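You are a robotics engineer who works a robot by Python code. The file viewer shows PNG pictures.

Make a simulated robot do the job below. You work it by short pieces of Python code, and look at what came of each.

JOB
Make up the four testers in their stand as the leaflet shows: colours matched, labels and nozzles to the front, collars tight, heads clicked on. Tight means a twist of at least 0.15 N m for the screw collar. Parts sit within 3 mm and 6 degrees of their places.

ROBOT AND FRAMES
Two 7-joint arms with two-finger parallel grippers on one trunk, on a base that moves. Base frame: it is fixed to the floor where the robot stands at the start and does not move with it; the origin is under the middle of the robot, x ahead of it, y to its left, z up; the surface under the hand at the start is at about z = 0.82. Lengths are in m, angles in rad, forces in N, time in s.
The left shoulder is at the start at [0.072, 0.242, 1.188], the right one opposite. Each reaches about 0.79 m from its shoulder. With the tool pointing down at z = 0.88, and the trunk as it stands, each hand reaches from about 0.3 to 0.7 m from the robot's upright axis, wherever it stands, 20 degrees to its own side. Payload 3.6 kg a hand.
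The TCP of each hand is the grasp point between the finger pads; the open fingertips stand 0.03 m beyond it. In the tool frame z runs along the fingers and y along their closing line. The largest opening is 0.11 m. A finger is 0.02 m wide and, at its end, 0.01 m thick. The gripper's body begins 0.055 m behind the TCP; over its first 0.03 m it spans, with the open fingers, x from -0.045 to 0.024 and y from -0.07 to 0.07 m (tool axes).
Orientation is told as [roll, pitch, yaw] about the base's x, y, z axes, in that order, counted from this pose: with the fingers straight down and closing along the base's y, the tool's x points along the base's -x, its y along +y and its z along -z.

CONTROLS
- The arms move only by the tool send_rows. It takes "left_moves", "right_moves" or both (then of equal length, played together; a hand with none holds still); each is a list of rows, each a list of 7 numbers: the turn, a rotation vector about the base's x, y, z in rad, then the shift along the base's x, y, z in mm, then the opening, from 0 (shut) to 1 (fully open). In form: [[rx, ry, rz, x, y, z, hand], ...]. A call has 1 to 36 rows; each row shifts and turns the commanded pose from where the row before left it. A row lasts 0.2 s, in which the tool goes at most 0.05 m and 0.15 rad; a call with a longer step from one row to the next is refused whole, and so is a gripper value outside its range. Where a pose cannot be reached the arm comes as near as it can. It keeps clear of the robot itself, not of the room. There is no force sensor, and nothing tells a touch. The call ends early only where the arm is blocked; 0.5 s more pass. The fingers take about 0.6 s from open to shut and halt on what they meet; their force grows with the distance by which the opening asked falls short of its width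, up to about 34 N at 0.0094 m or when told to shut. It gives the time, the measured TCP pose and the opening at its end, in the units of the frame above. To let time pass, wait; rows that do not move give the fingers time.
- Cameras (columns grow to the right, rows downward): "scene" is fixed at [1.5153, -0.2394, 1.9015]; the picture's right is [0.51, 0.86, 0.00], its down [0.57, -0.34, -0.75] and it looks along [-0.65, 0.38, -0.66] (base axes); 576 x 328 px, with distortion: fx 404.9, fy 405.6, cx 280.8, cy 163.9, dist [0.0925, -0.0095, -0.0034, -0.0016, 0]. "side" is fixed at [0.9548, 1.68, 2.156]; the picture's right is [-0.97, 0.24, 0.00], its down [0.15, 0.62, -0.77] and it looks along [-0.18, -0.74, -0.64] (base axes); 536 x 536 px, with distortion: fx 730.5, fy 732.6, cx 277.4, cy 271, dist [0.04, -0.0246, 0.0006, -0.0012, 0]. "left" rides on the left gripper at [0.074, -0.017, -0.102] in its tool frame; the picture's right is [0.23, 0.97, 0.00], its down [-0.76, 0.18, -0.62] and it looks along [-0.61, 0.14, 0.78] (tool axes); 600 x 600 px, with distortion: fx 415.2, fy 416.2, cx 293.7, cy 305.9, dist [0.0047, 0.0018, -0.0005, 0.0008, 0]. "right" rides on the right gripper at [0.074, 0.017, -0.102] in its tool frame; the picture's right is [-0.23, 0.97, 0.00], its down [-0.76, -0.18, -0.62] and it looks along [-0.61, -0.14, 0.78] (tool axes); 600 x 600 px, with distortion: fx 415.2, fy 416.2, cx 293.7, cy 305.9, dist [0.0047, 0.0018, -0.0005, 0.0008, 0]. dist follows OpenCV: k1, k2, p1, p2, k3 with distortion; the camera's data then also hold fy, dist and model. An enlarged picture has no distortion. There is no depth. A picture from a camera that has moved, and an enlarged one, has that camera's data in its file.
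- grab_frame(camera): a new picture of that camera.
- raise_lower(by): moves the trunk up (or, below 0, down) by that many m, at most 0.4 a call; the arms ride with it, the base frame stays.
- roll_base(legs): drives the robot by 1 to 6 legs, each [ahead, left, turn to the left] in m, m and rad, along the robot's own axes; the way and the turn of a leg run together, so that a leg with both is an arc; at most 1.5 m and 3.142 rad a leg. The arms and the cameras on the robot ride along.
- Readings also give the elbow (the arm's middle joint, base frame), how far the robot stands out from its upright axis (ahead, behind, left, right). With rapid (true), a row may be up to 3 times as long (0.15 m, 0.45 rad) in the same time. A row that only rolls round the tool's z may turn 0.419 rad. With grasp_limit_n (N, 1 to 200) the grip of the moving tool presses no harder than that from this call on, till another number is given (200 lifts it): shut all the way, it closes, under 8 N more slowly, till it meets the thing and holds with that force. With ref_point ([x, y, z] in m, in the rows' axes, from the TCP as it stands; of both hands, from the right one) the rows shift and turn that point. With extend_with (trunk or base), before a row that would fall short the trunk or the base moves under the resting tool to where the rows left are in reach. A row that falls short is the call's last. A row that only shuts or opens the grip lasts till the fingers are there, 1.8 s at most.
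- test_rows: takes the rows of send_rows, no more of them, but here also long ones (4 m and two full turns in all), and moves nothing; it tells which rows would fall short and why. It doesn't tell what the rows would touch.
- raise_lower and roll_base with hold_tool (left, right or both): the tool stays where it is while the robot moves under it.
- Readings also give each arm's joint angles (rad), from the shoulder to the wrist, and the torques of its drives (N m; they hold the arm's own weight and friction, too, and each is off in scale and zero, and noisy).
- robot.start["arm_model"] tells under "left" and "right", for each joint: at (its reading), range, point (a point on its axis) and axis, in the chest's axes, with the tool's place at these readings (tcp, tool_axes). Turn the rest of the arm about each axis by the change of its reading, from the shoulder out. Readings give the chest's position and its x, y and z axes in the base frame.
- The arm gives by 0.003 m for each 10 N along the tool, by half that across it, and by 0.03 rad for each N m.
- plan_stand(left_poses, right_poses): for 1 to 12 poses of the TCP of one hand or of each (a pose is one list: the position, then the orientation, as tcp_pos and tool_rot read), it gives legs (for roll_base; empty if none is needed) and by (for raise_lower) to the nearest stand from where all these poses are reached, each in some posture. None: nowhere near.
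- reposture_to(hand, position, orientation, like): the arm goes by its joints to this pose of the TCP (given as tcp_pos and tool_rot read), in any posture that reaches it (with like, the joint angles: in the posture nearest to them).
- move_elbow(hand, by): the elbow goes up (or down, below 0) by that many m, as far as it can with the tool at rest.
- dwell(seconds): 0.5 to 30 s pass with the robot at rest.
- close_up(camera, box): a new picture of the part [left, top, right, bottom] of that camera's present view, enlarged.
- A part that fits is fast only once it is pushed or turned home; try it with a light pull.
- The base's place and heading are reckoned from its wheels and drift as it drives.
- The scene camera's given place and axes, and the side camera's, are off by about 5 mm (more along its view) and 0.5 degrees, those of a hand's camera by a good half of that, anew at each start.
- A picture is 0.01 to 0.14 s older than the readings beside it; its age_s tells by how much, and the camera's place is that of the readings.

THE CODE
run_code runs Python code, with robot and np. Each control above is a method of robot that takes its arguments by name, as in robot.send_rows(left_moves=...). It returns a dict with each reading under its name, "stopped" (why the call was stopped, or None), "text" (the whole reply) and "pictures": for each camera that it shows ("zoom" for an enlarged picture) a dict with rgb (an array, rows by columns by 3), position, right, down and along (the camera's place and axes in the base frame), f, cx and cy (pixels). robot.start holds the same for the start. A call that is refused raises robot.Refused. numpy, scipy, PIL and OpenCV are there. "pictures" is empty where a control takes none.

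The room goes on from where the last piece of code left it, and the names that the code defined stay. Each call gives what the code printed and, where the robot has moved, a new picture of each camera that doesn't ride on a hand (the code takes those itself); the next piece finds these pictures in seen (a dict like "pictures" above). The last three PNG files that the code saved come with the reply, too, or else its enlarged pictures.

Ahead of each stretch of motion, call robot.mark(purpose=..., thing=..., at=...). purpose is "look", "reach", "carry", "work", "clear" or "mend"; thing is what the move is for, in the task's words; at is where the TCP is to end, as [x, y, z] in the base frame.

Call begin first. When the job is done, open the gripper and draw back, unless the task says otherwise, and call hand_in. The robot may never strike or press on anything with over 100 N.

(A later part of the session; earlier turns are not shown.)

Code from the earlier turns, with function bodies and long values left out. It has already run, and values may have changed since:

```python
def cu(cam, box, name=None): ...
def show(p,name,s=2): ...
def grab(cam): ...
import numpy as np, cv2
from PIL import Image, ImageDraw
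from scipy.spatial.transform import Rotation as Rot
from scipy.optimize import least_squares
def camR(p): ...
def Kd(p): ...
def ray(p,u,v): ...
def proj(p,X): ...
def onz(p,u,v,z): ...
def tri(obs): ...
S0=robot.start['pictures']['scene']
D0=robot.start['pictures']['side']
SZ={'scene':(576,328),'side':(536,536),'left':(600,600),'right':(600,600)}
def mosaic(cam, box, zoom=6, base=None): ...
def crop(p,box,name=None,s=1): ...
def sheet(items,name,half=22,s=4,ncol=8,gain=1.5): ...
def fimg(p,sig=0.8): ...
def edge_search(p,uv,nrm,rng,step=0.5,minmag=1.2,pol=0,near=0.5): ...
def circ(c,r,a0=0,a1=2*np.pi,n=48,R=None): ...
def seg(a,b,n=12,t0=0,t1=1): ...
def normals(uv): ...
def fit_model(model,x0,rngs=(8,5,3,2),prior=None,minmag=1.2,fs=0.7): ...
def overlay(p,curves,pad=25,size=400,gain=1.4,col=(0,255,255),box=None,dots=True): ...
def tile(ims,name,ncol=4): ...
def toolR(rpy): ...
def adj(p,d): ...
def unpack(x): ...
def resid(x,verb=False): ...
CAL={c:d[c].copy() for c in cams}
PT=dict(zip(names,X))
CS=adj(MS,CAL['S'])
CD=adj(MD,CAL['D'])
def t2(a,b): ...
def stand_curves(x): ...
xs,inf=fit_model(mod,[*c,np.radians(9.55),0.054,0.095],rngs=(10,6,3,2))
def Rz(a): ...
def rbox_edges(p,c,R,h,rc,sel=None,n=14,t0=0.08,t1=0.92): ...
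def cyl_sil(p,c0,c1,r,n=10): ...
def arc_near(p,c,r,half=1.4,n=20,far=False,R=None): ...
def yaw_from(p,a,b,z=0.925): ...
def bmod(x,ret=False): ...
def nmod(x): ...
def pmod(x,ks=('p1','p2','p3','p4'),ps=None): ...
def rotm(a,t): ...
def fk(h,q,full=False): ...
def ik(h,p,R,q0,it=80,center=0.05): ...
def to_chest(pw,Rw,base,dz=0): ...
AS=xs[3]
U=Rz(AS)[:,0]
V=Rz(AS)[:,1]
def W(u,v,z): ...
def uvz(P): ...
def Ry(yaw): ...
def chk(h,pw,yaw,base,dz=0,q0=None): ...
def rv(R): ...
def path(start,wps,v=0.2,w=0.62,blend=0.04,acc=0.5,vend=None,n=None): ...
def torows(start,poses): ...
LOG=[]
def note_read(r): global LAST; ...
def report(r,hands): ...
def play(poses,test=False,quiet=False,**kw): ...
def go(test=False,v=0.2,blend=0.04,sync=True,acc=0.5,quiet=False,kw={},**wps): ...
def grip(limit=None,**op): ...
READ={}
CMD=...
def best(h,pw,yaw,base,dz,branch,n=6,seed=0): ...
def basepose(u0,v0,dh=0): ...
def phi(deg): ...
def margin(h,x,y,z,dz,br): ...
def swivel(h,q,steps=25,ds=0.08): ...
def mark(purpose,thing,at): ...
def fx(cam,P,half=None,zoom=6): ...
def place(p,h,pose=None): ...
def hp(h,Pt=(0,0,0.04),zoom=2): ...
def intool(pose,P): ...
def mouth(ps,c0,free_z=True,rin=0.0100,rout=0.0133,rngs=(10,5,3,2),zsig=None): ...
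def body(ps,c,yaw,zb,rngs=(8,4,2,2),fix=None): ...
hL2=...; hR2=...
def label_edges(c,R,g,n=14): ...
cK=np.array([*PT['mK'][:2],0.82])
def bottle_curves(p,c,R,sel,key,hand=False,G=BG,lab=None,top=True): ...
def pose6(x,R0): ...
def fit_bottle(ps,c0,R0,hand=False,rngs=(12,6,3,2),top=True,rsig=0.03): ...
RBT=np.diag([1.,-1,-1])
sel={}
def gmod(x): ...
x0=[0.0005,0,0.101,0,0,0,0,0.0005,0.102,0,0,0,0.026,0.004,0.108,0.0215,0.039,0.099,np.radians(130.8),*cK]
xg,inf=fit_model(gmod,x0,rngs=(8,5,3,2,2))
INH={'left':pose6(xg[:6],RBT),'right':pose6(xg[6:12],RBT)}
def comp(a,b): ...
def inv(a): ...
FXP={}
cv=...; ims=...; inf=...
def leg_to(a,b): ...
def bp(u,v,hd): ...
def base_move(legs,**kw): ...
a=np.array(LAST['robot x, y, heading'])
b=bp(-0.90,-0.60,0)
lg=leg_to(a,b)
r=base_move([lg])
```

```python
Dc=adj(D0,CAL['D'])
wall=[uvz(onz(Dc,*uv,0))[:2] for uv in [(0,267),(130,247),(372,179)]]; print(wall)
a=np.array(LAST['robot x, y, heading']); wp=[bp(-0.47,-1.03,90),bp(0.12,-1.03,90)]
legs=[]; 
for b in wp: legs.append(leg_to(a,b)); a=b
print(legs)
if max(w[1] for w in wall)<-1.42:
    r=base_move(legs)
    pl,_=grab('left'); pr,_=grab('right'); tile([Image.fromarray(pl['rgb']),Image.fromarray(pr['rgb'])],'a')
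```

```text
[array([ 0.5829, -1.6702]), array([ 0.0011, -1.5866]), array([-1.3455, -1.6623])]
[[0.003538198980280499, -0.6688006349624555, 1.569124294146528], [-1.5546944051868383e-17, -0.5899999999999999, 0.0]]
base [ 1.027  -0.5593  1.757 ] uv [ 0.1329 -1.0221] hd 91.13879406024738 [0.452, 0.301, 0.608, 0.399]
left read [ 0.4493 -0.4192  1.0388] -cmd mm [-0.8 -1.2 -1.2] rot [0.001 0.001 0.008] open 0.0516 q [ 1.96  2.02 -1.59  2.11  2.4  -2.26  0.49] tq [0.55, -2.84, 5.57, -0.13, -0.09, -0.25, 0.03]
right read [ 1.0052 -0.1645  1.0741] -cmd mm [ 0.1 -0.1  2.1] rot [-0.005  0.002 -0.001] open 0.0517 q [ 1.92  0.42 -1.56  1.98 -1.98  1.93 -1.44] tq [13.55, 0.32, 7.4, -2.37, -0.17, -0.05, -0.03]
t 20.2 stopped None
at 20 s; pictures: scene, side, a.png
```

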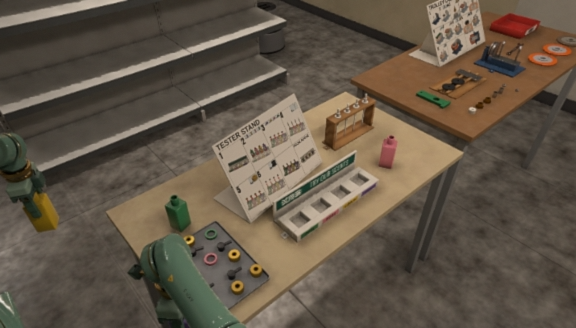

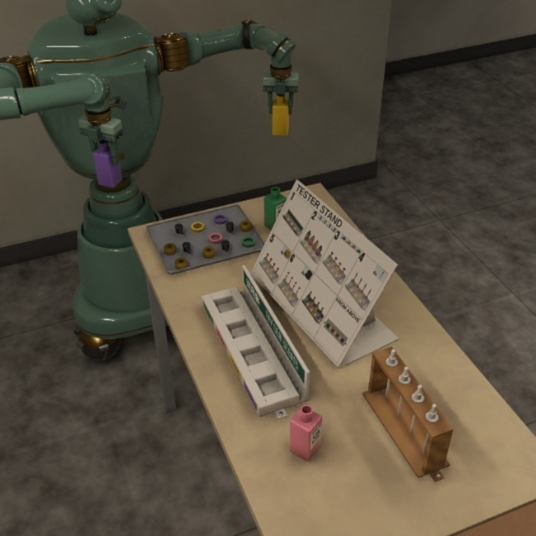

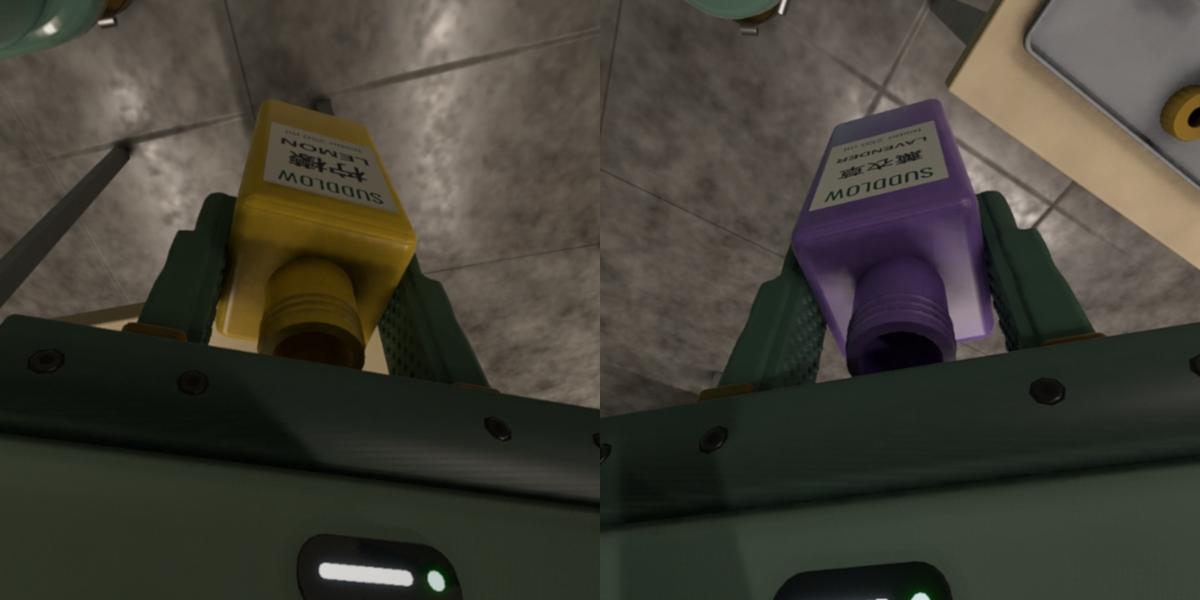

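```python
ODO=np.zeros(4)  # world = Rz(th)*odo + (dx,dy,dz)
def o2w(T,O=None):
    O=ODO if O is None else O; return Rz(O[2])@T[0]+[O[0],O[1],O[3]],Rz(O[2])@T[1]
def w2o(T,O=None):
    O=ODO if O is None else O; return Rz(-O[2])@(np.array(T[0])-[O[0],O[1],O[3]]),Rz(-O[2])@T[1]
ims=[];ps={}
for h in('left','right'):
    c,R=comp(READ[h],INH[h]); p=fx('side',c+[0,0,0.06]); ps[h]=p
    ims.append(overlay(p,bottle_curves(p,c,R,{},0,top=False),size=536,box=(0,0,536,536)))
tile(ims,'a')
```

```text
at 20 s; pictures: a.png
```

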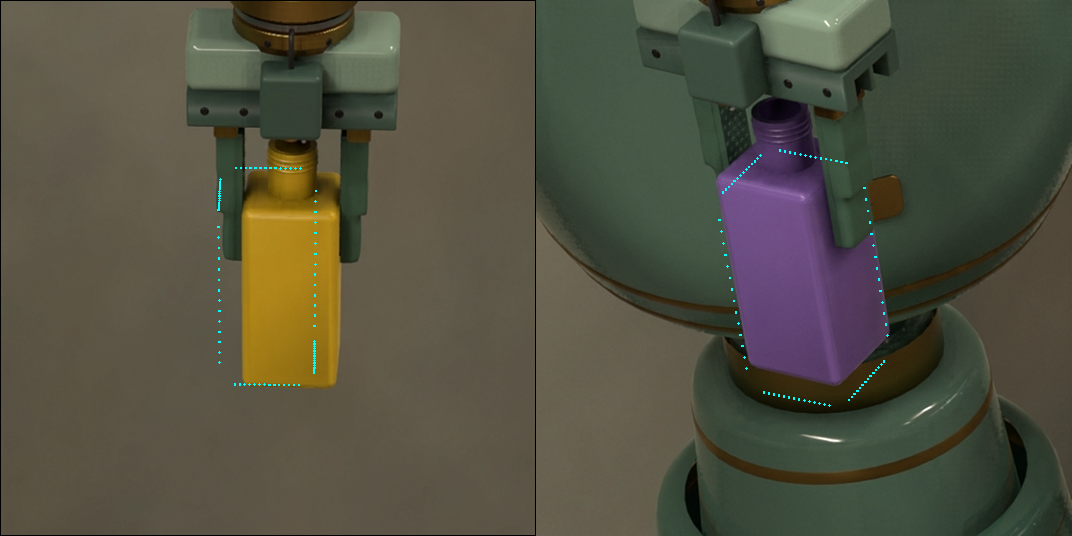

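```python
def rigid2(A,B):
    A=np.array(A)[:,:2];B=np.array(B)[:,:2]; a=A-A.mean(0); b=B-B.mean(0); th=np.arctan2((a[:,0]*b[:,1]-a[:,1]*b[:,0]).sum(),(a*b).sum()); t=B.mean(0)-Rz(th)[:2,:2]@A.mean(0); return np.array([*t,th,0])
A=[];B=[]
for h,dd in(('left',(24,2)),('right',(2,-18))):
    c,R=comp(READ[h],INH[h]); uv=proj(ps[h],c)[0]+dd; A.append(c); B.append(onz(ps[h],*uv,c[2]))
ODO=rigid2(A,B); print(ODO,np.degrees(ODO[2]),np.array(B)-A)
def base_world():
    b=np.array(LAST['robot x, y, heading']); p=Rz(ODO[2])@[b[0],b[1],0]+[ODO[0],ODO[1],0]; return np.array([p[0],p[1],b[2]+ODO[2]])
a=base_world(); print(uvz([*a[:2],0]),np.degrees(a[2]-AS))
legs=[]
for b in [bp(0.55,-0.70,165),bp(0.49,-0.30,165),bp(0.395,-0.055,165)]: legs.append(leg_to(a,b)); a=b
print(legs)
# clearance of the base from the table's leg, and places of the held bottles, along the way
a=base_world(); b0=np.array(LAST['robot x, y, heading']); rel={h:Rz(-b0[2])@(READ[h][0]-[b0[0],b0[1],0]) for h in READ}
for lg in legs:
    for k in range(4):
        for j in range(10): a=a+np.r_[Rz(a[2]+lg[2]/80)[:2,:2]@lg[:2],lg[2]]/40
        c=uvz([*a[:2],0]); print(np.round(c[:2],2),round(np.hypot(c[0]-0.125,c[1]+0.595),2),[np.round(uvz(Rz(a[2])@rel[h]+[*a[:2],0]),2) for h in rel])
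```

```text
[ 0.0045  0.0223 -0.0382  0.    ] -2.187957284154206 [[-0.0125  0.0052 -0.    ]
 [-0.0019 -0.0157 -0.    ]]
[ 0.1128 -1.0355  0.    ] 88.95083677609318
[[0.005462088571834615, -0.5937265428279496, 1.3273082916437593], [0.16148316761835244, -0.3708411878094759, 0.0], [0.15517361954757924, -0.21206401815608206, 0.0]]
[ 0.26 -1.01] 0.44 [array([-0.33, -0.95,  1.04]), array([ 0.19, -0.62,  1.07])]
[ 0.39 -0.94] 0.44 [array([-0.19, -1.07,  1.04]), array([ 0.19, -0.6 ,  1.07])]
[ 0.49 -0.83] 0.44 [array([-0.02, -1.15,  1.04]), array([ 0.19, -0.57,  1.07])]
[ 0.55 -0.7 ] 0.44 [array([ 0.17, -1.16,  1.04]), array([ 0.18, -0.55,  1.07])]
[ 0.54 -0.6 ] 0.41 [array([ 0.16, -1.06,  1.04]), array([ 0.17, -0.45,  1.07])]
[ 0.52 -0.5 ] 0.41 [array([ 0.14, -0.96,  1.04]), array([ 0.15, -0.35,  1.07])]
[ 0.51 -0.4 ] 0.43 [array([ 0.13, -0.86,  1.04]), array([ 0.14, -0.25,  1.07])]
[ 0.49 -0.3 ] 0.47 [array([ 0.11, -0.76,  1.04]), array([ 0.12, -0.15,  1.07])]
[ 0.47 -0.24] 0.49 [array([ 0.09, -0.7 ,  1.04]), array([ 0.1 , -0.09,  1.07])]
[ 0.44 -0.18] 0.52 [array([ 0.07, -0.64,  1.04]), array([ 0.08, -0.03,  1.07])]
[ 0.42 -0.12] 0.56 [array([ 0.04, -0.58,  1.04]), array([0.05, 0.04, 1.07])]
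[ 0.4  -0.05] 0.6 [array([ 0.02, -0.51,  1.04]), array([0.03, 0.1 , 1.07])]
at 20 s; pictures: none, as the robot has not moved
```

```python
a=base_world(); legs=[]
for b in [bp(0.56,-0.70,165),bp(0.395,-0.055,165)]: legs.append(leg_to(a,b)); a=b
mark('carry','lemon bottle and lavender bottle',w2o((W(0.03,0.10,1.07),np.eye(3)))[0])
r=base_move(legs)
pl,_=grab('left'); pr,_=grab('right'); tile([Image.fromarray(pl['rgb']),Image.fromarray(pr['rgb'])],'a')
```

```text
base [1.0828 0.4796 3.102 ] uv [ 0.3599 -0.0068] hd 168.2016175053431 [0.452, 0.322, 0.61, 0.397]
left read [ 0.8194 -0.0498  1.0385] -cmd mm [ 3.5  1.2 -1.5] rot [ 0.001 -0.002  0.005] open 0.0516 q [ 1.96  2.02 -1.59  2.11  2.4  -2.26  0.49] tq [1.05, -2.64, 5.26, -0.31, 0.01, -0.13, -0.06]
right read [0.6972 0.5502 1.0748] -cmd mm [4.2 3.5 2.8] rot [-0.001 -0.004  0.002] open 0.0517 q [ 1.92  0.42 -1.56  1.98 -1.98  1.93 -1.44] tq [14.1, -0.12, 6.66, -2.56, -0.22, 0.13, -0.07]
t 27.6 stopped None
at 28 s; pictures: scene, side, a.png
```

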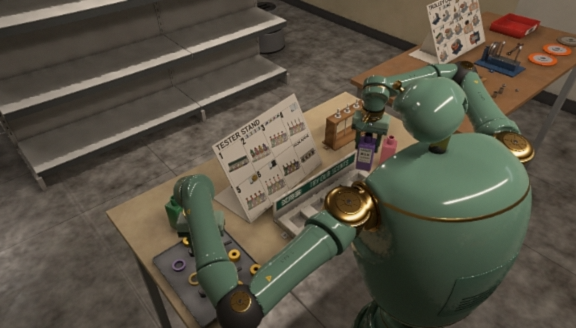

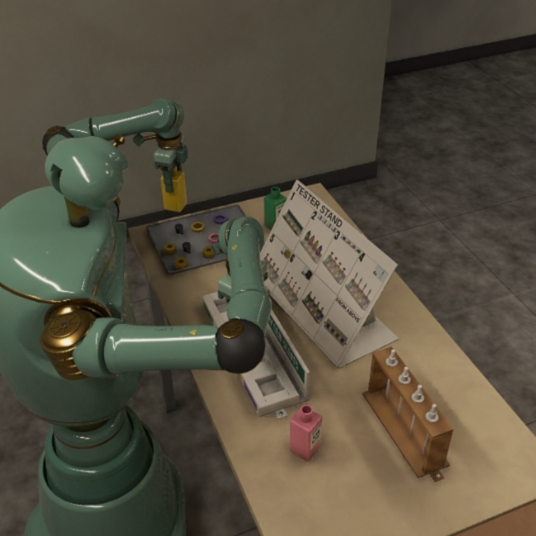

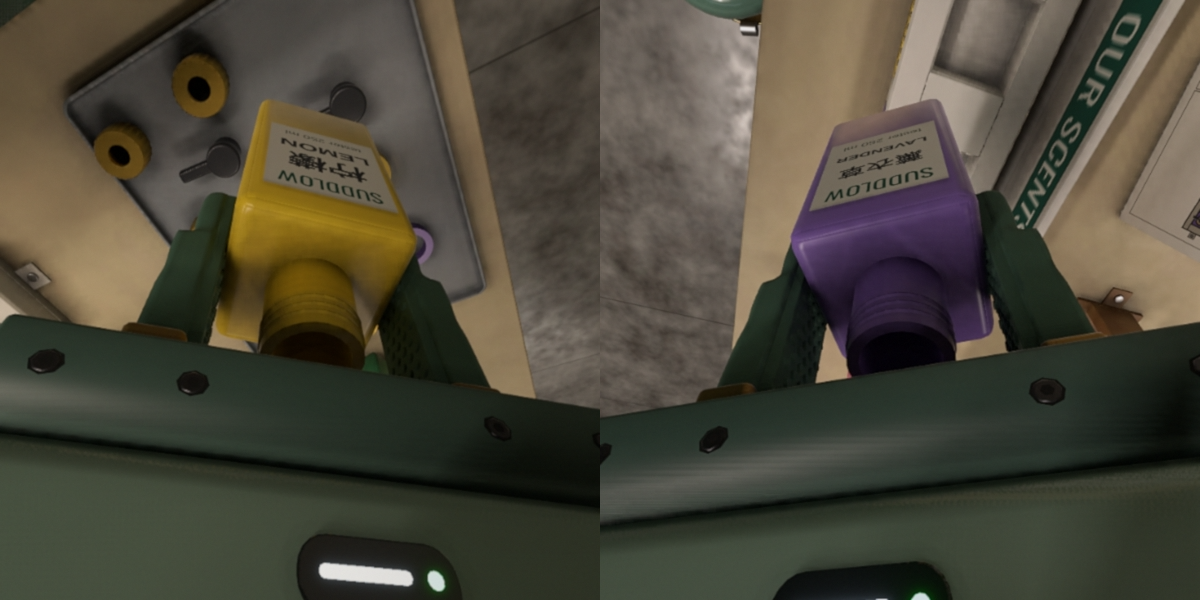

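```python
for h in CMD: CMD[h]=(READ[h][0].copy(),Ry(LAST[h+'_tool_rot'][2]),0.0)
ps={}; ims=[]
for h,cam in(('left','side'),('right','scene')):
    c,R=comp(o2w(READ[h]),INH[h]); p=fx(cam,c+[0,0,0.06]); ps[h]=p
    ims.append(overlay(p,bottle_curves(p,c,R,{},0,top=False),size=536,box=(0,0,536,536)))
# stand model, fitted in the start mosaics
def rect(P,n=14,t0=0.06,t1=0.94): return [seg(P[j],P[(j+1)%4],n,t0,t1) for j in range(4)]
def stand_extra(x):
    uf,ub,hv,z,us,vs,z0,z1,lw,l0,l1=x
    out=rect([W(ub,-hv,z),W(uf,-hv,z),W(uf,hv,z),W(ub,hv,z)],20)+rect([W(us,-vs,z0),W(us,vs,z0),W(us,vs,z1),W(us,-vs,z1)],20)
    for i in range(4): v=(i-1.5)*0.1; out+=rect([W(uf+0.0003,v-lw,l0),W(uf+0.0003,v+lw,l0),W(uf+0.0003,v+lw,l1),W(uf+0.0003,v-lw,l1)],8)
    return out
for a,b in[((628,568),(369,628)),((628,592),(371,668)),((909,386),(553,933)),((908,413),(552,970)),((639,624),(348,680)),((925,434),(538,1004)),((715,678),(247,719)),((986,490),(408,1031)),((986,504),(409,1048))]: print(uvz(t2(a,b)[0]),t2(a,b)[1])
tile(ims,'a')
```

```text
[-0.0658 -0.1964  0.909 ] [np.float64(2.3), np.float64(2.3)]
[-0.0678 -0.1925  0.8682] [np.float64(1.4), np.float64(1.4)]
[-0.0676  0.1938  0.9118] [np.float64(0.7), np.float64(0.7)]
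[-0.0664  0.197   0.8736] [np.float64(0.6), np.float64(0.6)]
[-0.0458 -0.2008  0.8515] [np.float64(2.0), np.float64(2.0)]
[-0.0494  0.2069  0.8508] [np.float64(1.0), np.float64(1.0)]
[ 0.051 -0.19   0.85 ] [np.float64(0.8), np.float64(0.8)]
[0.0502 0.1899 0.8479] [np.float64(0.3), np.float64(0.3)]
[0.0513 0.1914 0.8288] [np.float64(0.9), np.float64(0.9)]
at 28 s; pictures: a.png
```

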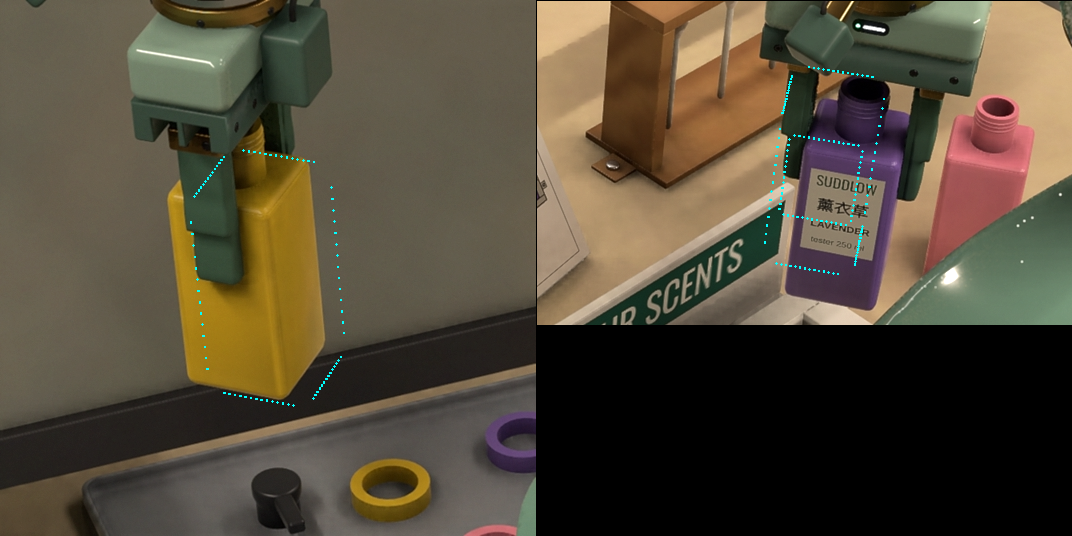

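```python
A=[];B=[]
for h,dd in(('left',(-20,-6)),('right',(23,36))):
    c,R=comp(o2w(READ[h]),INH[h]); uv=proj(ps[h],c)[0]+dd; A.append(comp(READ[h],INH[h])[0]); B.append(onz(ps[h],*uv,c[2]))
ODO=rigid2(A,B); sel={}
def omod(x): return [(ps[h],C) for h in ps for C in bottle_curves(ps[h],*comp(o2w(READ[h],[*x,0]),INH[h]),sel,h,top=False)]
x,inf=fit_model(omod,ODO[:3],rngs=(10,6,3,2)); ODO=np.r_[x,0]; print(ODO,np.degrees(ODO[2]),inf['med'],inf['inl'])
a=base_world(); print('base',uvz([*a[:2],0]),np.degrees(a[2]-AS))
XE,inf=fit_model(lambda x:[(p,C) for p in(CS,CD) for C in stand_extra(x)],[0.05,-0.05,0.204,0.852,-0.067,0.195,0.872,0.911,0.04,0.829,0.849],rngs=(6,4,2,2)); print(XE,inf['med'],inf['inl'])
hL=place(cu('left',[0,0,600,600]),'left',o2w(READ['left'])); hR=place(cu('right',[200,0,600,400]),'right',o2w(READ['right']))
def tray_curves():
    out=[]
    for k in PT:
        if k[0]=='r': out+=[circ(PT[k],0.0141),circ(PT[k],0.0201)]
        if k[0]=='c': out+=[circ(PT[k],0.0075),circ(PT[k],0.01705)]
    return out
tile([overlay(hL,tray_curves(),size=600,box=(0,0,600,600)),overlay(hR,stand_curves(xs)+stand_extra(XE),size=600,box=(0,0,600,600)),overlay(CS,stand_extra(XE),size=600,col=(255,0,0))],'a',3)
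```

```text
[ 0.0165  0.0389 -0.0724  0.    ] -4.145876553274695 0.37 0.7
base [ 0.4009 -0.0549  0.    ] 164.05574095206842
[ 0.0498 -0.0501  0.2056  0.8513 -0.0668  0.1947  0.8698  0.9141  0.0405  0.8255  0.8499] 0.16 0.89
at 28 s; pictures: a.png
```

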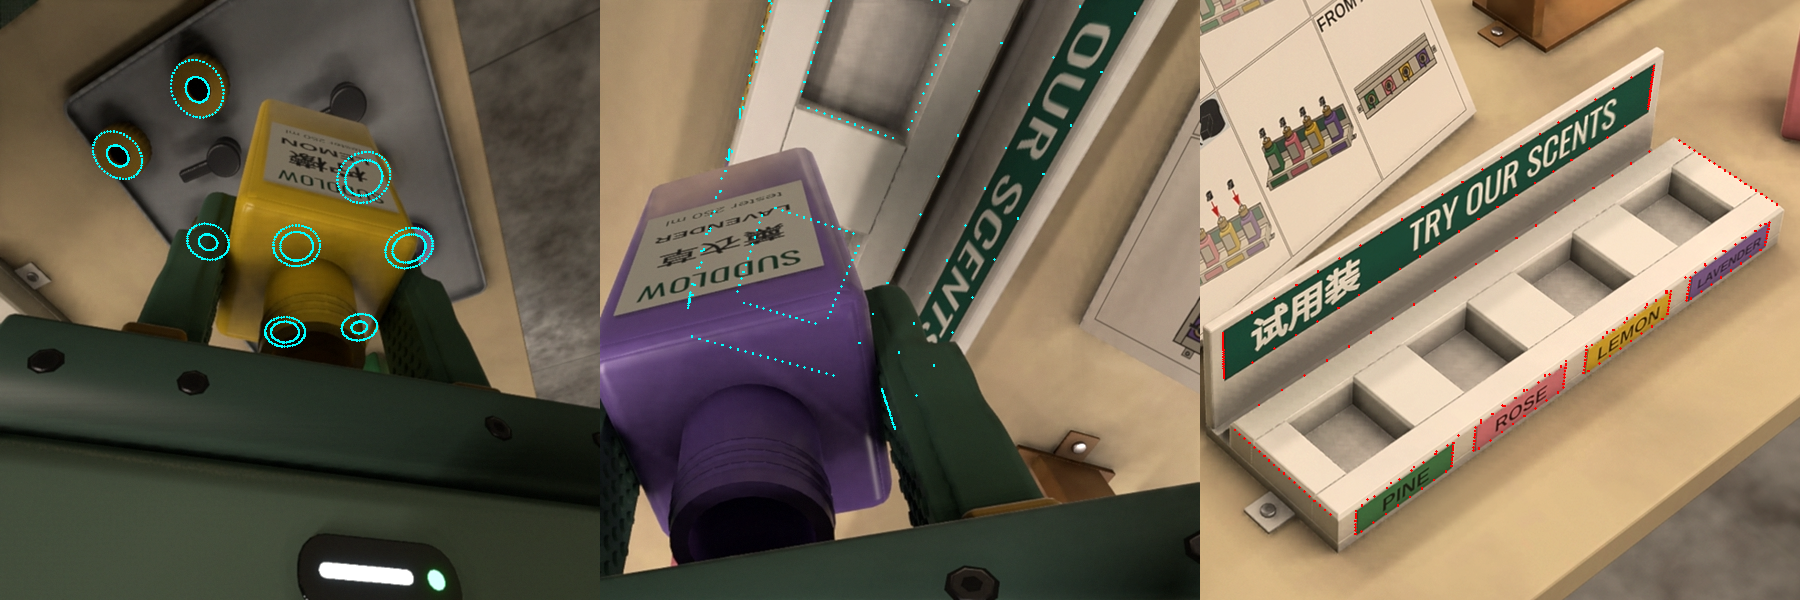

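```python
OH={'left':np.zeros(3),'right':np.zeros(3)}   # per-hand world offset: true = o2w(CMD)+OH
def tw(h): T=o2w(CMD[h]); return T[0]+OH[h],T[1]
def gow(test=False,purpose=None,thing=None,at=None,**kw):
    wps={h:[(*w2o((np.array(w[0])-OH[h],w[1])),*w[2:]) for w in kw.pop(h)] for h in('left','right') if h in kw}
    k2={k:v for k,v in kw.items() if k!='kw'}
    if test is not None:
        t=go(test=True,**wps,**k2)
        if test or 'every row' not in t['text']: return None
    if purpose:
        h=list(wps)[0]; mark(purpose,thing,wps[h][-1][0] if at is None else w2o((np.array(at),np.eye(3)))[0])
    return go(**wps,**kw)
PK=[W(0,(i-1.5)*0.1001,0) for i in range(4)]
ZF=0.830
def tool_for(h,c,R): return comp((np.array(c),R),inv(INH[h]))
RS=Rz(AS)
T=tool_for('right',PK[3]+[0,0,0.862],RS)
r=gow(purpose='carry',thing='lavender bottle',at=T[0]-[0,0,0.032],right=[(T[0]+[0,0,0.06],T[1],0),(T[0],T[1],0,0.1)])
def look_bottle(h,k):
    c,R=comp(tw(h),INH[h]); pD=fx('side',c+[0,0,0.04]); pS=fx('scene',c+[0,0,0.04]); ph=cu(h,[50,0,550,500])
    return pD,pS,ph
pD,pS,ph=look_bottle('right',3); c,R=comp(tw('right'),INH['right']); q=place(ph,'right',tw('right'))
tile([overlay(pD,bottle_curves(pD,c,R,{},0,top=False),size=536,box=(0,0,536,536)),overlay(pS,bottle_curves(pS,c,R,{},0,top=False),size=576,box=(0,0,576,576)),overlay(q,stand_curves(xs)+stand_extra(XE),size=600,box=(0,0,600,600))],'a',3)
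```

```text
TEST 13 rows: every row is in reach
right read [0.6437 0.5866 0.9618] -cmd mm [-0.5  2.8 -1.9] rot [ 0.003 -0.002 -0.004] open 0.0517 q [ 1.82  0.47 -1.82  1.85 -2.02  1.63 -2.52] tq [15.29, -0.01, 7.36, -1.52, -0.15, 0.09, -0.12]
t 30.9 stopped None
at 31 s; pictures: scene, side, a.png
```

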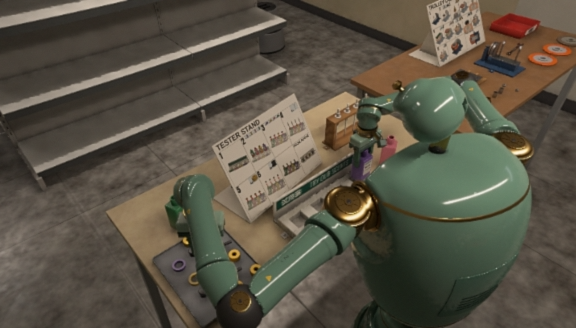

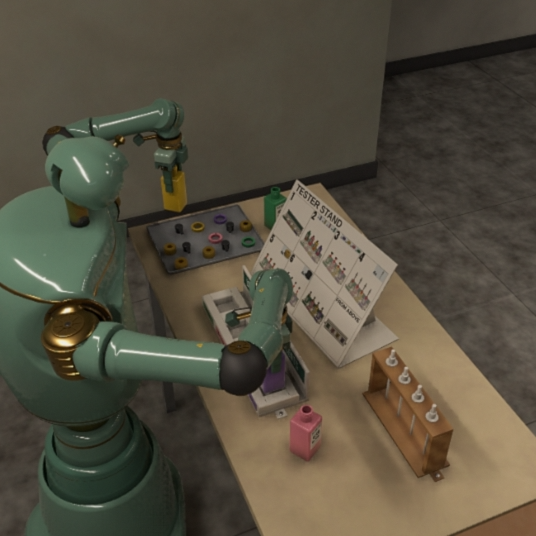

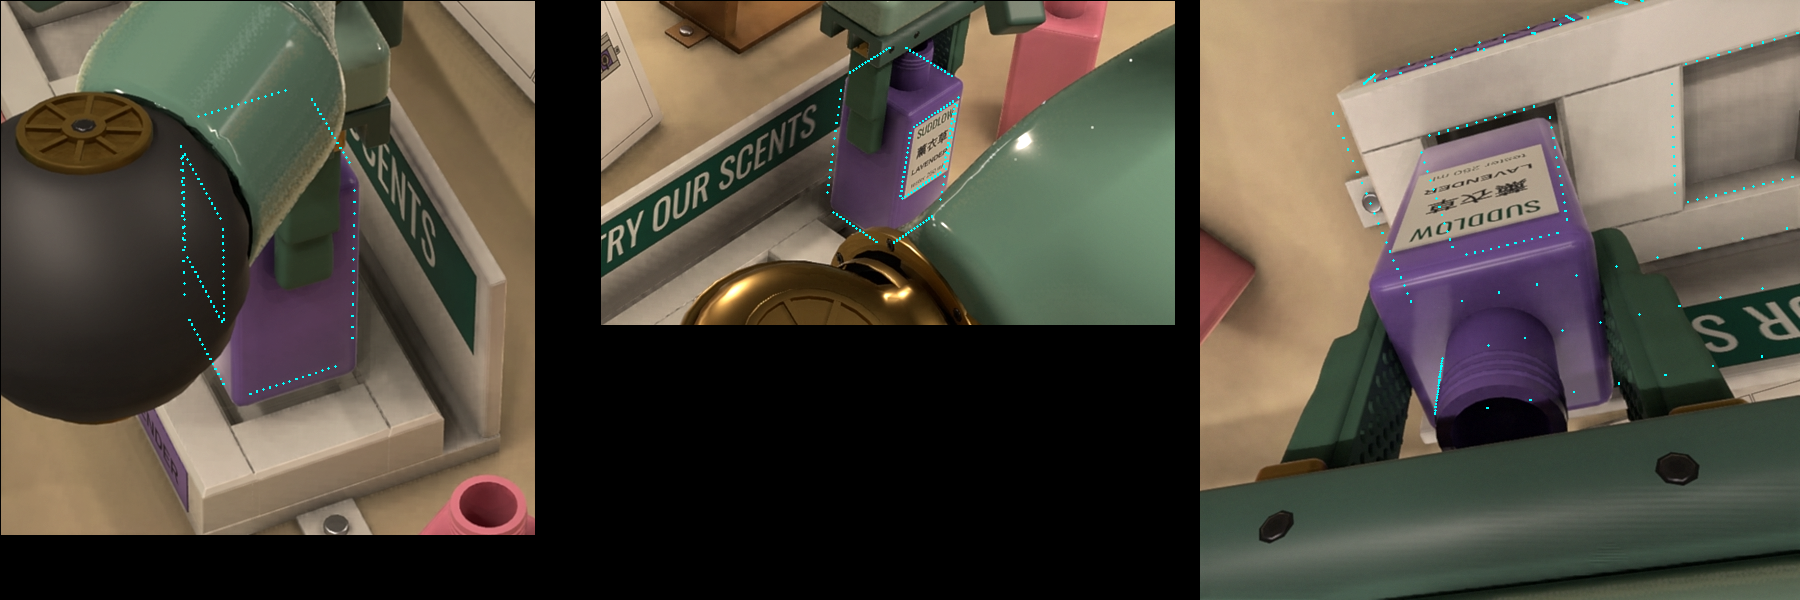

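```python
src6=r'''
def hits(o,P,box):
    c,R,h=box; a=R.T@(o-c); b=(P-c)@R; d=b-a; d=np.where(np.abs(d)<1e-12,1e-12,d)
    t1=(-np.array(h)-a)/d; t2=(np.array(h)-a)/d; tn=np.minimum(t1,t2).max(1); tf=np.maximum(t1,t2).min(1)
    return (tn<tf)&(tf>0)&(tn<0.995)
def grip_boxes(T,op,m=0.0015):
    p,R=T[:2]; B=[([0,0,-0.085],[0.0215+m,0.072,0.031+m]),([-0.035,0,-0.085],[0.012,0.02,0.03]),([0,0,-0.14],[0.04,0.04,0.05])]
    for s in(-1,1): B+=[([0,s*(op/2+0.0055),0.015],[0.010+m,0.0055+m,0.015+m]),([0,s*(op/2+0.008),-0.025],[0.0105+m,0.008+m,0.031+m])]
    return [(p+R@np.array(c),R,h) for c,h in B]
def fit_model(model,x0,rngs=(8,5,3,2),prior=None,minmag=1.2,fs=0.7,vis=None):
    x=np.array(x0,float)
    for rg in rngs:
        data=[]
        for it in model(x):
            p,C=it[:2]; uv=proj(p,C); nr=normals(uv); e,ok,m=edge_search(p,uv,nr,rg,minmag=minmag,pol=0)
            ok&=((C-p['position'])@np.array(p['along']))>0.02
            if len(it)>2:
                for b in it[2]: ok&=~hits(p['position'],C,b)
            if vis is not None: ok&=vis(p,C,uv)
            data.append((e,nr,ok))
        def res(y): return np.concatenate([(((proj(it[0],it[1])-e)*nr).sum(1))[ok] for it,(e,nr,ok) in zip(model(y),data)])
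        def res2(y):
            r=res(y); s=max(fs,rg/4); r=np.sign(r)*s*np.sqrt(np.log1p((r/s)**2))
            return r if prior is None else np.r_[r,prior(y)]
        s=least_squares(res2,x,x_scale='jac',max_nfev=25); x=s.x
    r=res(x)
    try: sd=np.sqrt(np.diag(np.linalg.inv(s.jac.T@s.jac)))
    except Exception: sd=None
    return x,dict(n=len(r),tot=sum(len(d[2]) for d in data),med=round(float(np.median(np.abs(r))),2),inl=round(float((np.abs(r)<1).mean()),2),data=data,sd=sd,cv=model(x))
def viz(inf,p,size=500,box=None,gain=1.3,pad=30):
    C=[it[1][d[2]] for it,d in zip(inf['cv'],inf['data']) if it[0]['rgb'] is p['rgb'] and d[2].any()]; q=[it[0] for it in inf['cv'] if it[0]['rgb'] is p['rgb']][0]
    if not C: return Image.fromarray(p['rgb']).resize((size,size))
    return overlay(q,C,size=size,box=box,gain=gain,pad=pad)
def moved(T,x): return T[0]+x[:3],Rot.from_rotvec(x[3:6]).as_matrix()@T[1]
'''
open('vt6.py','w').write(src6); exec(src6)
def bottle_boxes(c,R,m=0.001): return [(c+R@[0,0,0.054],R,[0.026+m,0.026+m,0.054+m]),(c+R@[0,0,0.121],R,[0.0135,0.0135,0.0145])]
def dense(C,k=2): 
    return seg(C[0],C[-1],len(C)*k)
STC=[dense(C) for C in stand_curves(xs)]; SE=stand_extra(XE); STC+= [dense(C,4) for C in SE[:8]]; STL=SE[8:]
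STANDBOX=[(W(-0.071,0,0.87),RS,[0.0035,0.2,0.048])]
PLACED=[]
def placed_boxes(): return sum([bottle_boxes(PK[i]+[0,0,ZF],RS) for i in PLACED],[])
def loc_bottle(h,ph,fixed=(),rngs=(14,8,4,2,2),T0=None):
    T0=T0 or tw(h); sel={}; op=LAST[h+'_opening']; fimg(ph)
    def mod(x):
        T=moved(T0,x); q=place(ph,h,T); c,R=comp(T,INH[h]); gb=grip_boxes(T,op); occ=gb+bottle_boxes(c,R)+STANDBOX+placed_boxes()
        out=[(q,C,occ) for C in STC]
        for j,p in enumerate(fixed): out+=[(p,C,gb+STANDBOX+placed_boxes()+[(W(0,0,0.835),RS,[0.05,0.205,0.016])]) for C in bottle_curves(p,c,R,sel,j,top=False)]
        return out
    x,inf=fit_model(mod,np.zeros(6),rngs=rngs,prior=lambda x:x/np.array([.01,.01,.002,.004,.004,.02]))
    T=moved(T0,x); c,R=comp(T,INH[h]); print('dx mm',np.round(x[:3]*1000,2),'deg',np.round(np.degrees(x[3:]),2),'| bottle uvz',np.round(uvz(c)*1000,2),'rot',np.round(np.degrees(RS.T@rv(R@RS.T)),2),inf['n'],inf['med'],inf['inl'])
    return T,inf
T1,inf1=loc_bottle('right',ph); T2,inf2=loc_bottle('right',ph,(pD,pS))
(c,R),inf,cv=fit_bottle([pD,pS],*comp(T2,INH['right']),rngs=(4,2,2),top=False,rsig=0.005); print('fixed only',uvz(c)*1000,np.degrees(RS.T@rv(R@RS.T)))
(c,R),inf,cv=fit_bottle([place(ph,'right')],*INH['right'],hand=True,rngs=(4,2,2)); print('in hand',c*1000,np.degrees(rv(R@RBT.T)))
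tile([viz(inf2,ph,600,(0,0,600,600)),viz(inf2,pD,500),viz(inf2,pS,500)],'a',3)
```

```text
dx mm [-0.74  3.18 -0.1 ] deg [ 0.38 -0.2  -0.06] | bottle uvz [  0.26 154.   861.91] rot [ 0.34 -0.26 -0.06] 176 0.23 0.86
dx mm [-0.62  2.99 -0.88] deg [0.38 0.04 0.01] | bottle uvz [ -0.08 153.88 861.12] rot [ 0.38 -0.02  0.01] 331 0.51 0.86
fixed only [ -0.1821 153.5661 860.5114] [ 0.2509 -0.0342  0.0603]
in hand [  0.0862   0.2699 102.0244] [-0.2208 -0.2616 -1.3435]
at 31 s; pictures: a.png
```

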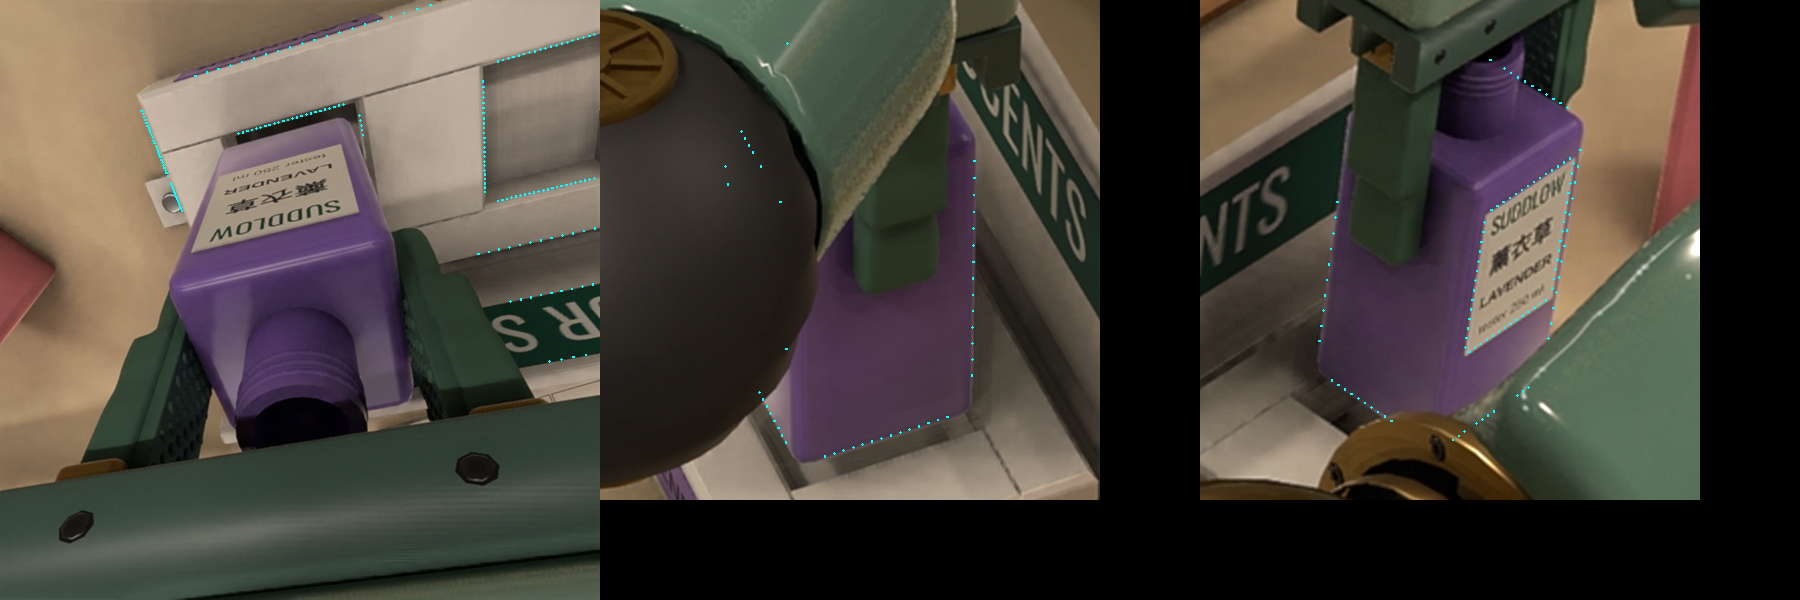

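```python
OR={'left':np.eye(3),'right':np.eye(3)}
def tw(h): T=o2w(CMD[h]); return T[0]+OH[h],OR[h]@T[1]
def setpose(h,T): T0=o2w(CMD[h]); OH[h]=T[0]-T0[0]; OR[h]=T[1]@T0[1].T
def gow(test=False,purpose=None,thing=None,at=None,**kw):
    wps={h:[(*w2o((np.array(w[0])-OH[h],OR[h].T@w[1])),*w[2:]) for w in kw.pop(h)] for h in('left','right') if h in kw}
    k2={k:v for k,v in kw.items() if k!='kw'}
    if test is not None:
        t=go(test=True,**wps,**k2)
        if test or 'every row' not in t['text']: return None
    if purpose:
        h=list(wps)[0]; mark(purpose,thing,wps[h][-1][0] if at is None else w2o((np.array(at),np.eye(3)))[0])
    return go(**wps,**kw)
setpose('right',T2)
Ta=tool_for('right',PK[3]+[0,0,0.857],RS); Tb=tool_for('right',PK[3]+[0,0,0.8345],RS)
r=gow(test=None,blend=0.003,v=0.03,right=[(*Ta,0),(*Tb,0)])
pD,pS,ph=look_bottle('right',3)
T2,inf2=loc_bottle('right',ph,(pD,pS))
(c,R),inf,cv=fit_bottle([place(ph,'right')],*INH['right'],hand=True,rngs=(6,4,2,2)); print('in hand',c*1000,np.degrees(rv(R@RBT.T)))
tile([viz(inf2,ph,500,(0,0,600,600)),viz(inf2,pD,500)],'a',3)
```

```text
right read [0.6432 0.5813 0.9378] -cmd mm [-1.8  0.4  0.7] rot [ 0.01  -0.006  0.001] open 0.0517 q [ 1.77  0.44 -1.84  1.82 -2.04  1.59 -2.5 ] tq [15.16, -1.66, 8.25, -0.69, -0.01, -0.72, 0.11]
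t 32.2 stopped None
dx mm [-1.15 -1.32  2.01] deg [ 0.35 -0.28  0.28] | bottle uvz [ -0.77 149.57 836.52] rot [ 0.29 -0.33  0.28] 273 0.44 0.81
in hand [  0.1548   0.2103 101.9684] [-0.1952 -0.2401 -1.3072]
at 32 s; pictures: scene, side, a.png
```

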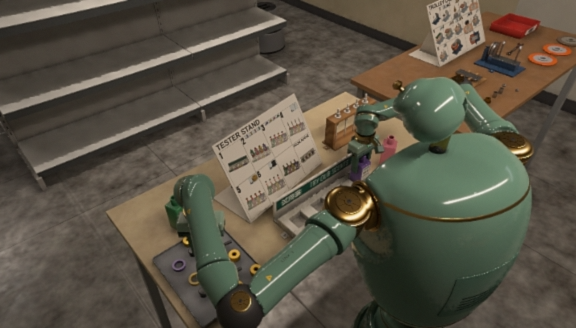

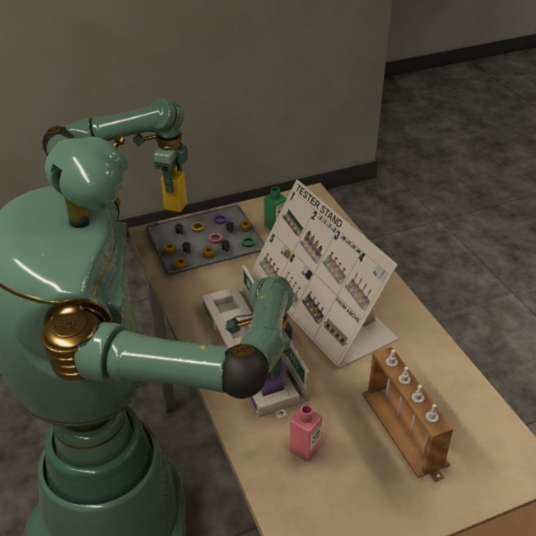

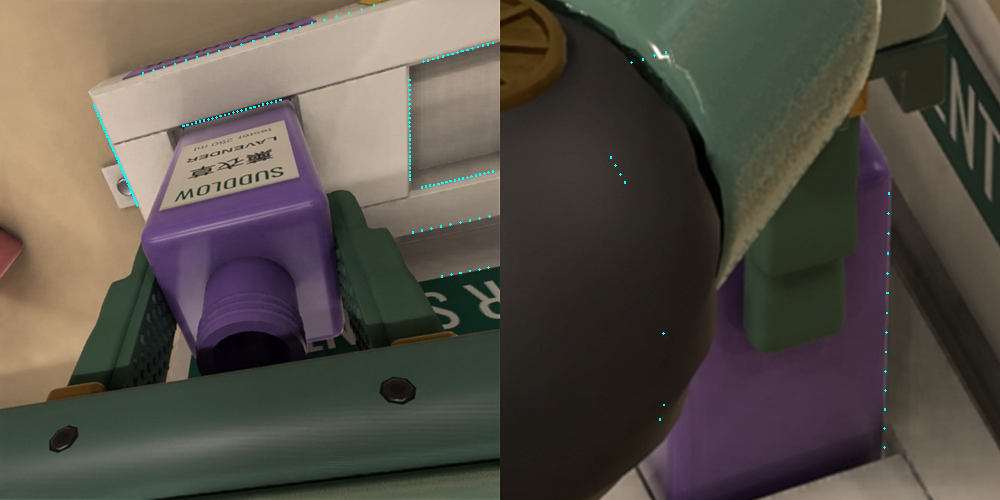

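```python
T=tw('right'); d=0.0008*V+0.0006*U
r=gow(test=None,v=0.02,right=[(T[0]+d-[0,0,0.0075],T[1],0)])
pD,pS,ph=look_bottle('right',3)
T2,inf2=loc_bottle('right',ph,(pD,pS))
(c,R),inf,cv=fit_bottle([place(ph,'right')],*INH['right'],hand=True,rngs=(6,4,2,2)); print('in hand',c*1000,np.degrees(rv(R@RBT.T)))
```

```text
right read [0.644  0.5814 0.9317] -cmd mm [-1.4 -0.4  2.1] rot [ 0.008 -0.004  0.002] open 0.0517 q [ 1.76  0.45 -1.84  1.82 -2.05  1.58 -2.49] tq [12.31, -1.02, 6.23, -0.66, 0.09, -0.69, 0.02]
t 32.9 stopped None
dx mm [-1.34 -2.03  4.56] deg [ 0.21 -0.06  0.33] | bottle uvz [ -0.89 149.53 831.57] rot [ 0.2  -0.09  0.33] 266 0.41 0.74
in hand [  0.1132   0.1896 101.9494] [-0.1855 -0.2696 -1.315 ]
at 33 s; pictures: scene, side, 198_zoom.png, 199_zoom.png, 200_zoom.png
```

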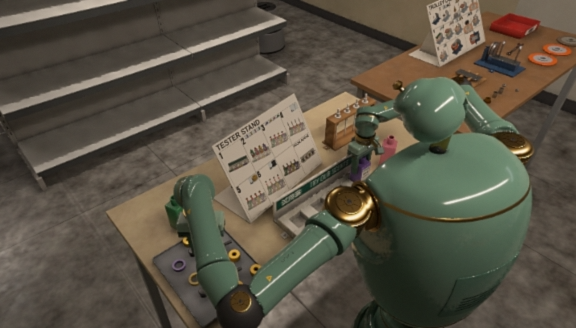

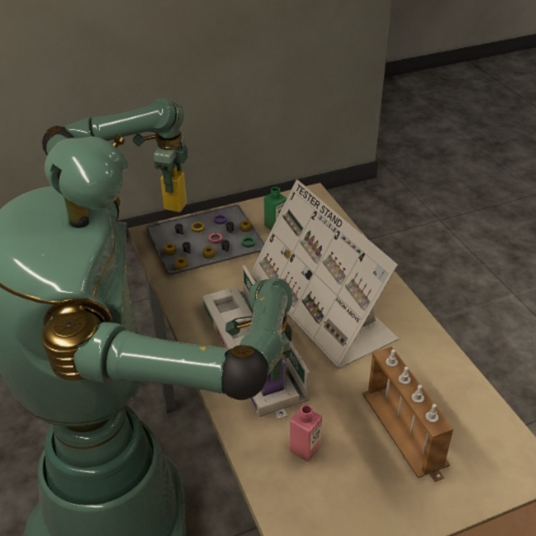

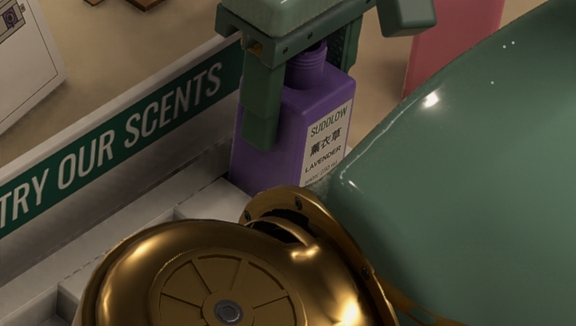

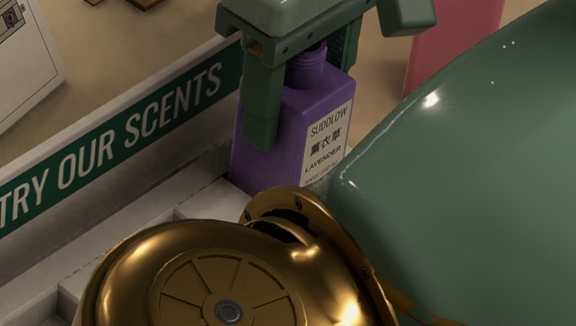

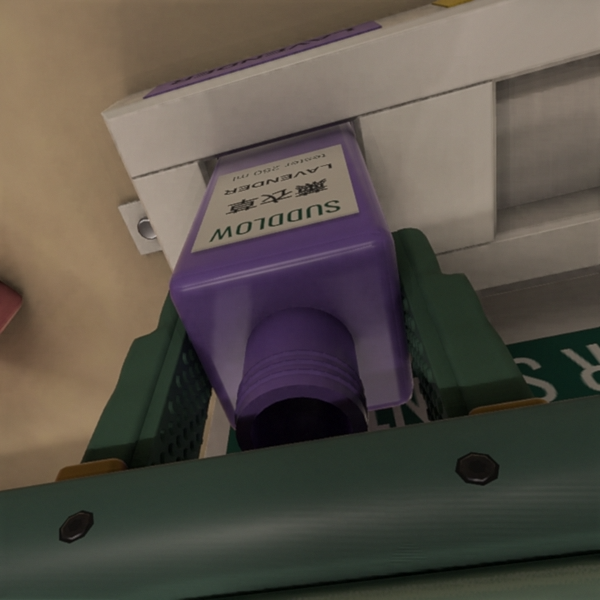

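```python
def fx(cam,P,zoom=6):
    base={'scene':S0,'side':D0}[cam]; c={'scene':'S','side':'D'}[cam]
    uv=proj(adj(base,CAL[c]),P)[0]; W_,H_=SZ[cam]; w,h=W_/zoom,H_/zoom
    x=min(max(uv[0]-w/2,0),W_-w); y=min(max(uv[1]-h/2,0),H_-h)
    p=cu(cam,[float(x),float(y),float(x+w),float(y+h)]); fimg(p); return adj(p,CAL[c])
def Rp(deg): return Ry(phi(deg))
ZF=0.831; PLACED=[3]
T=tw('right'); mark('clear','lavender bottle',w2o((T[0]+[0,0,0.09]-OH['right'],T[1]))[0])
r=grip(right=0.68)
hK=np.array([*PT['mK'][:2],1.005]); phK=np.degrees(np.radians(130.9)-AS)-180
Ta=tool_for('left',PK[2]+[0,0,0.860],RS); TL_=tw('left')
wr=[(T[0]+[0,0,0.10],T[1],0.7),(hK+[0,0,0.03],Rp(phK),0.75),(hK,Rp(phK),0.75)]
wl=[(W(0.02,-0.2,1.04),Rp(-15),0),(Ta[0]+[0,0,0.055],Ta[1],0),(*Ta,0,0.1)]
r=gow(purpose='carry',thing='lemon bottle',at=Ta[0]-[0,0,0.029],blend=0.03,left=wl,right=wr,sync=False)
pD,pS,ph=look_bottle('left',2)
T2,inf2=loc_bottle('left',ph)
(c,R),inf,cv=fit_bottle([place(ph,'left')],*INH['left'],hand=True,rngs=(6,4,2,2)); print('in hand',c*1000,np.degrees(rv(R@RBT.T)))
tile([viz(inf2,ph,500,(0,0,600,600)),Image.fromarray(pD['rgb']),Image.fromarray(pS['rgb'])],'a',3)
```

```text
right read [0.6436 0.5815 0.9285] -cmd mm [-1.8 -0.3 -1.1] rot [ 0.009 -0.003  0.002] open 0.0747 q [ 1.75  0.44 -1.84  1.82 -2.06  1.57 -2.48] tq [14.06, 0.22, 6.93, -1.14, -0.14, -0.04, -0.03]
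t 33.6 stopped None
TEST 19 rows: every row is in reach
left read [0.6681 0.4871 0.9602] -cmd mm [0.9 0.8 0.5] rot [-0.004 -0.004 -0.007] open 0.0516 q [ 1.68  0.26 -1.66  1.79  2.07 -1.78  2.39] tq [13.22, -0.31, 5.95, -0.05, 0.04, -0.22, -0.01]
right read [0.5936 0.7503 1.0042] -cmd mm [-0.8  1.  -1.7] rot [-0.004 -0.004 -0.001] open 0.0825 q [ 1.87  0.84 -1.78  1.74 -2.02  1.76 -2.06] tq [14.31, -1.45, 7.33, -1.76, -0.15, 0.09, -0.04]
t 38.0 stopped None
dx mm [1.37 1.04 0.31] deg [-0.19  0.14 -0.24] | bottle uvz [  1.23  50.56 860.3 ] rot [-0.16  0.17 -0.24] 192 0.33 0.99
in hand [  1.4671  -0.027  100.1361] [-0.0313  0.2345  1.1262]
at 38 s; pictures: scene, side, a.png
```

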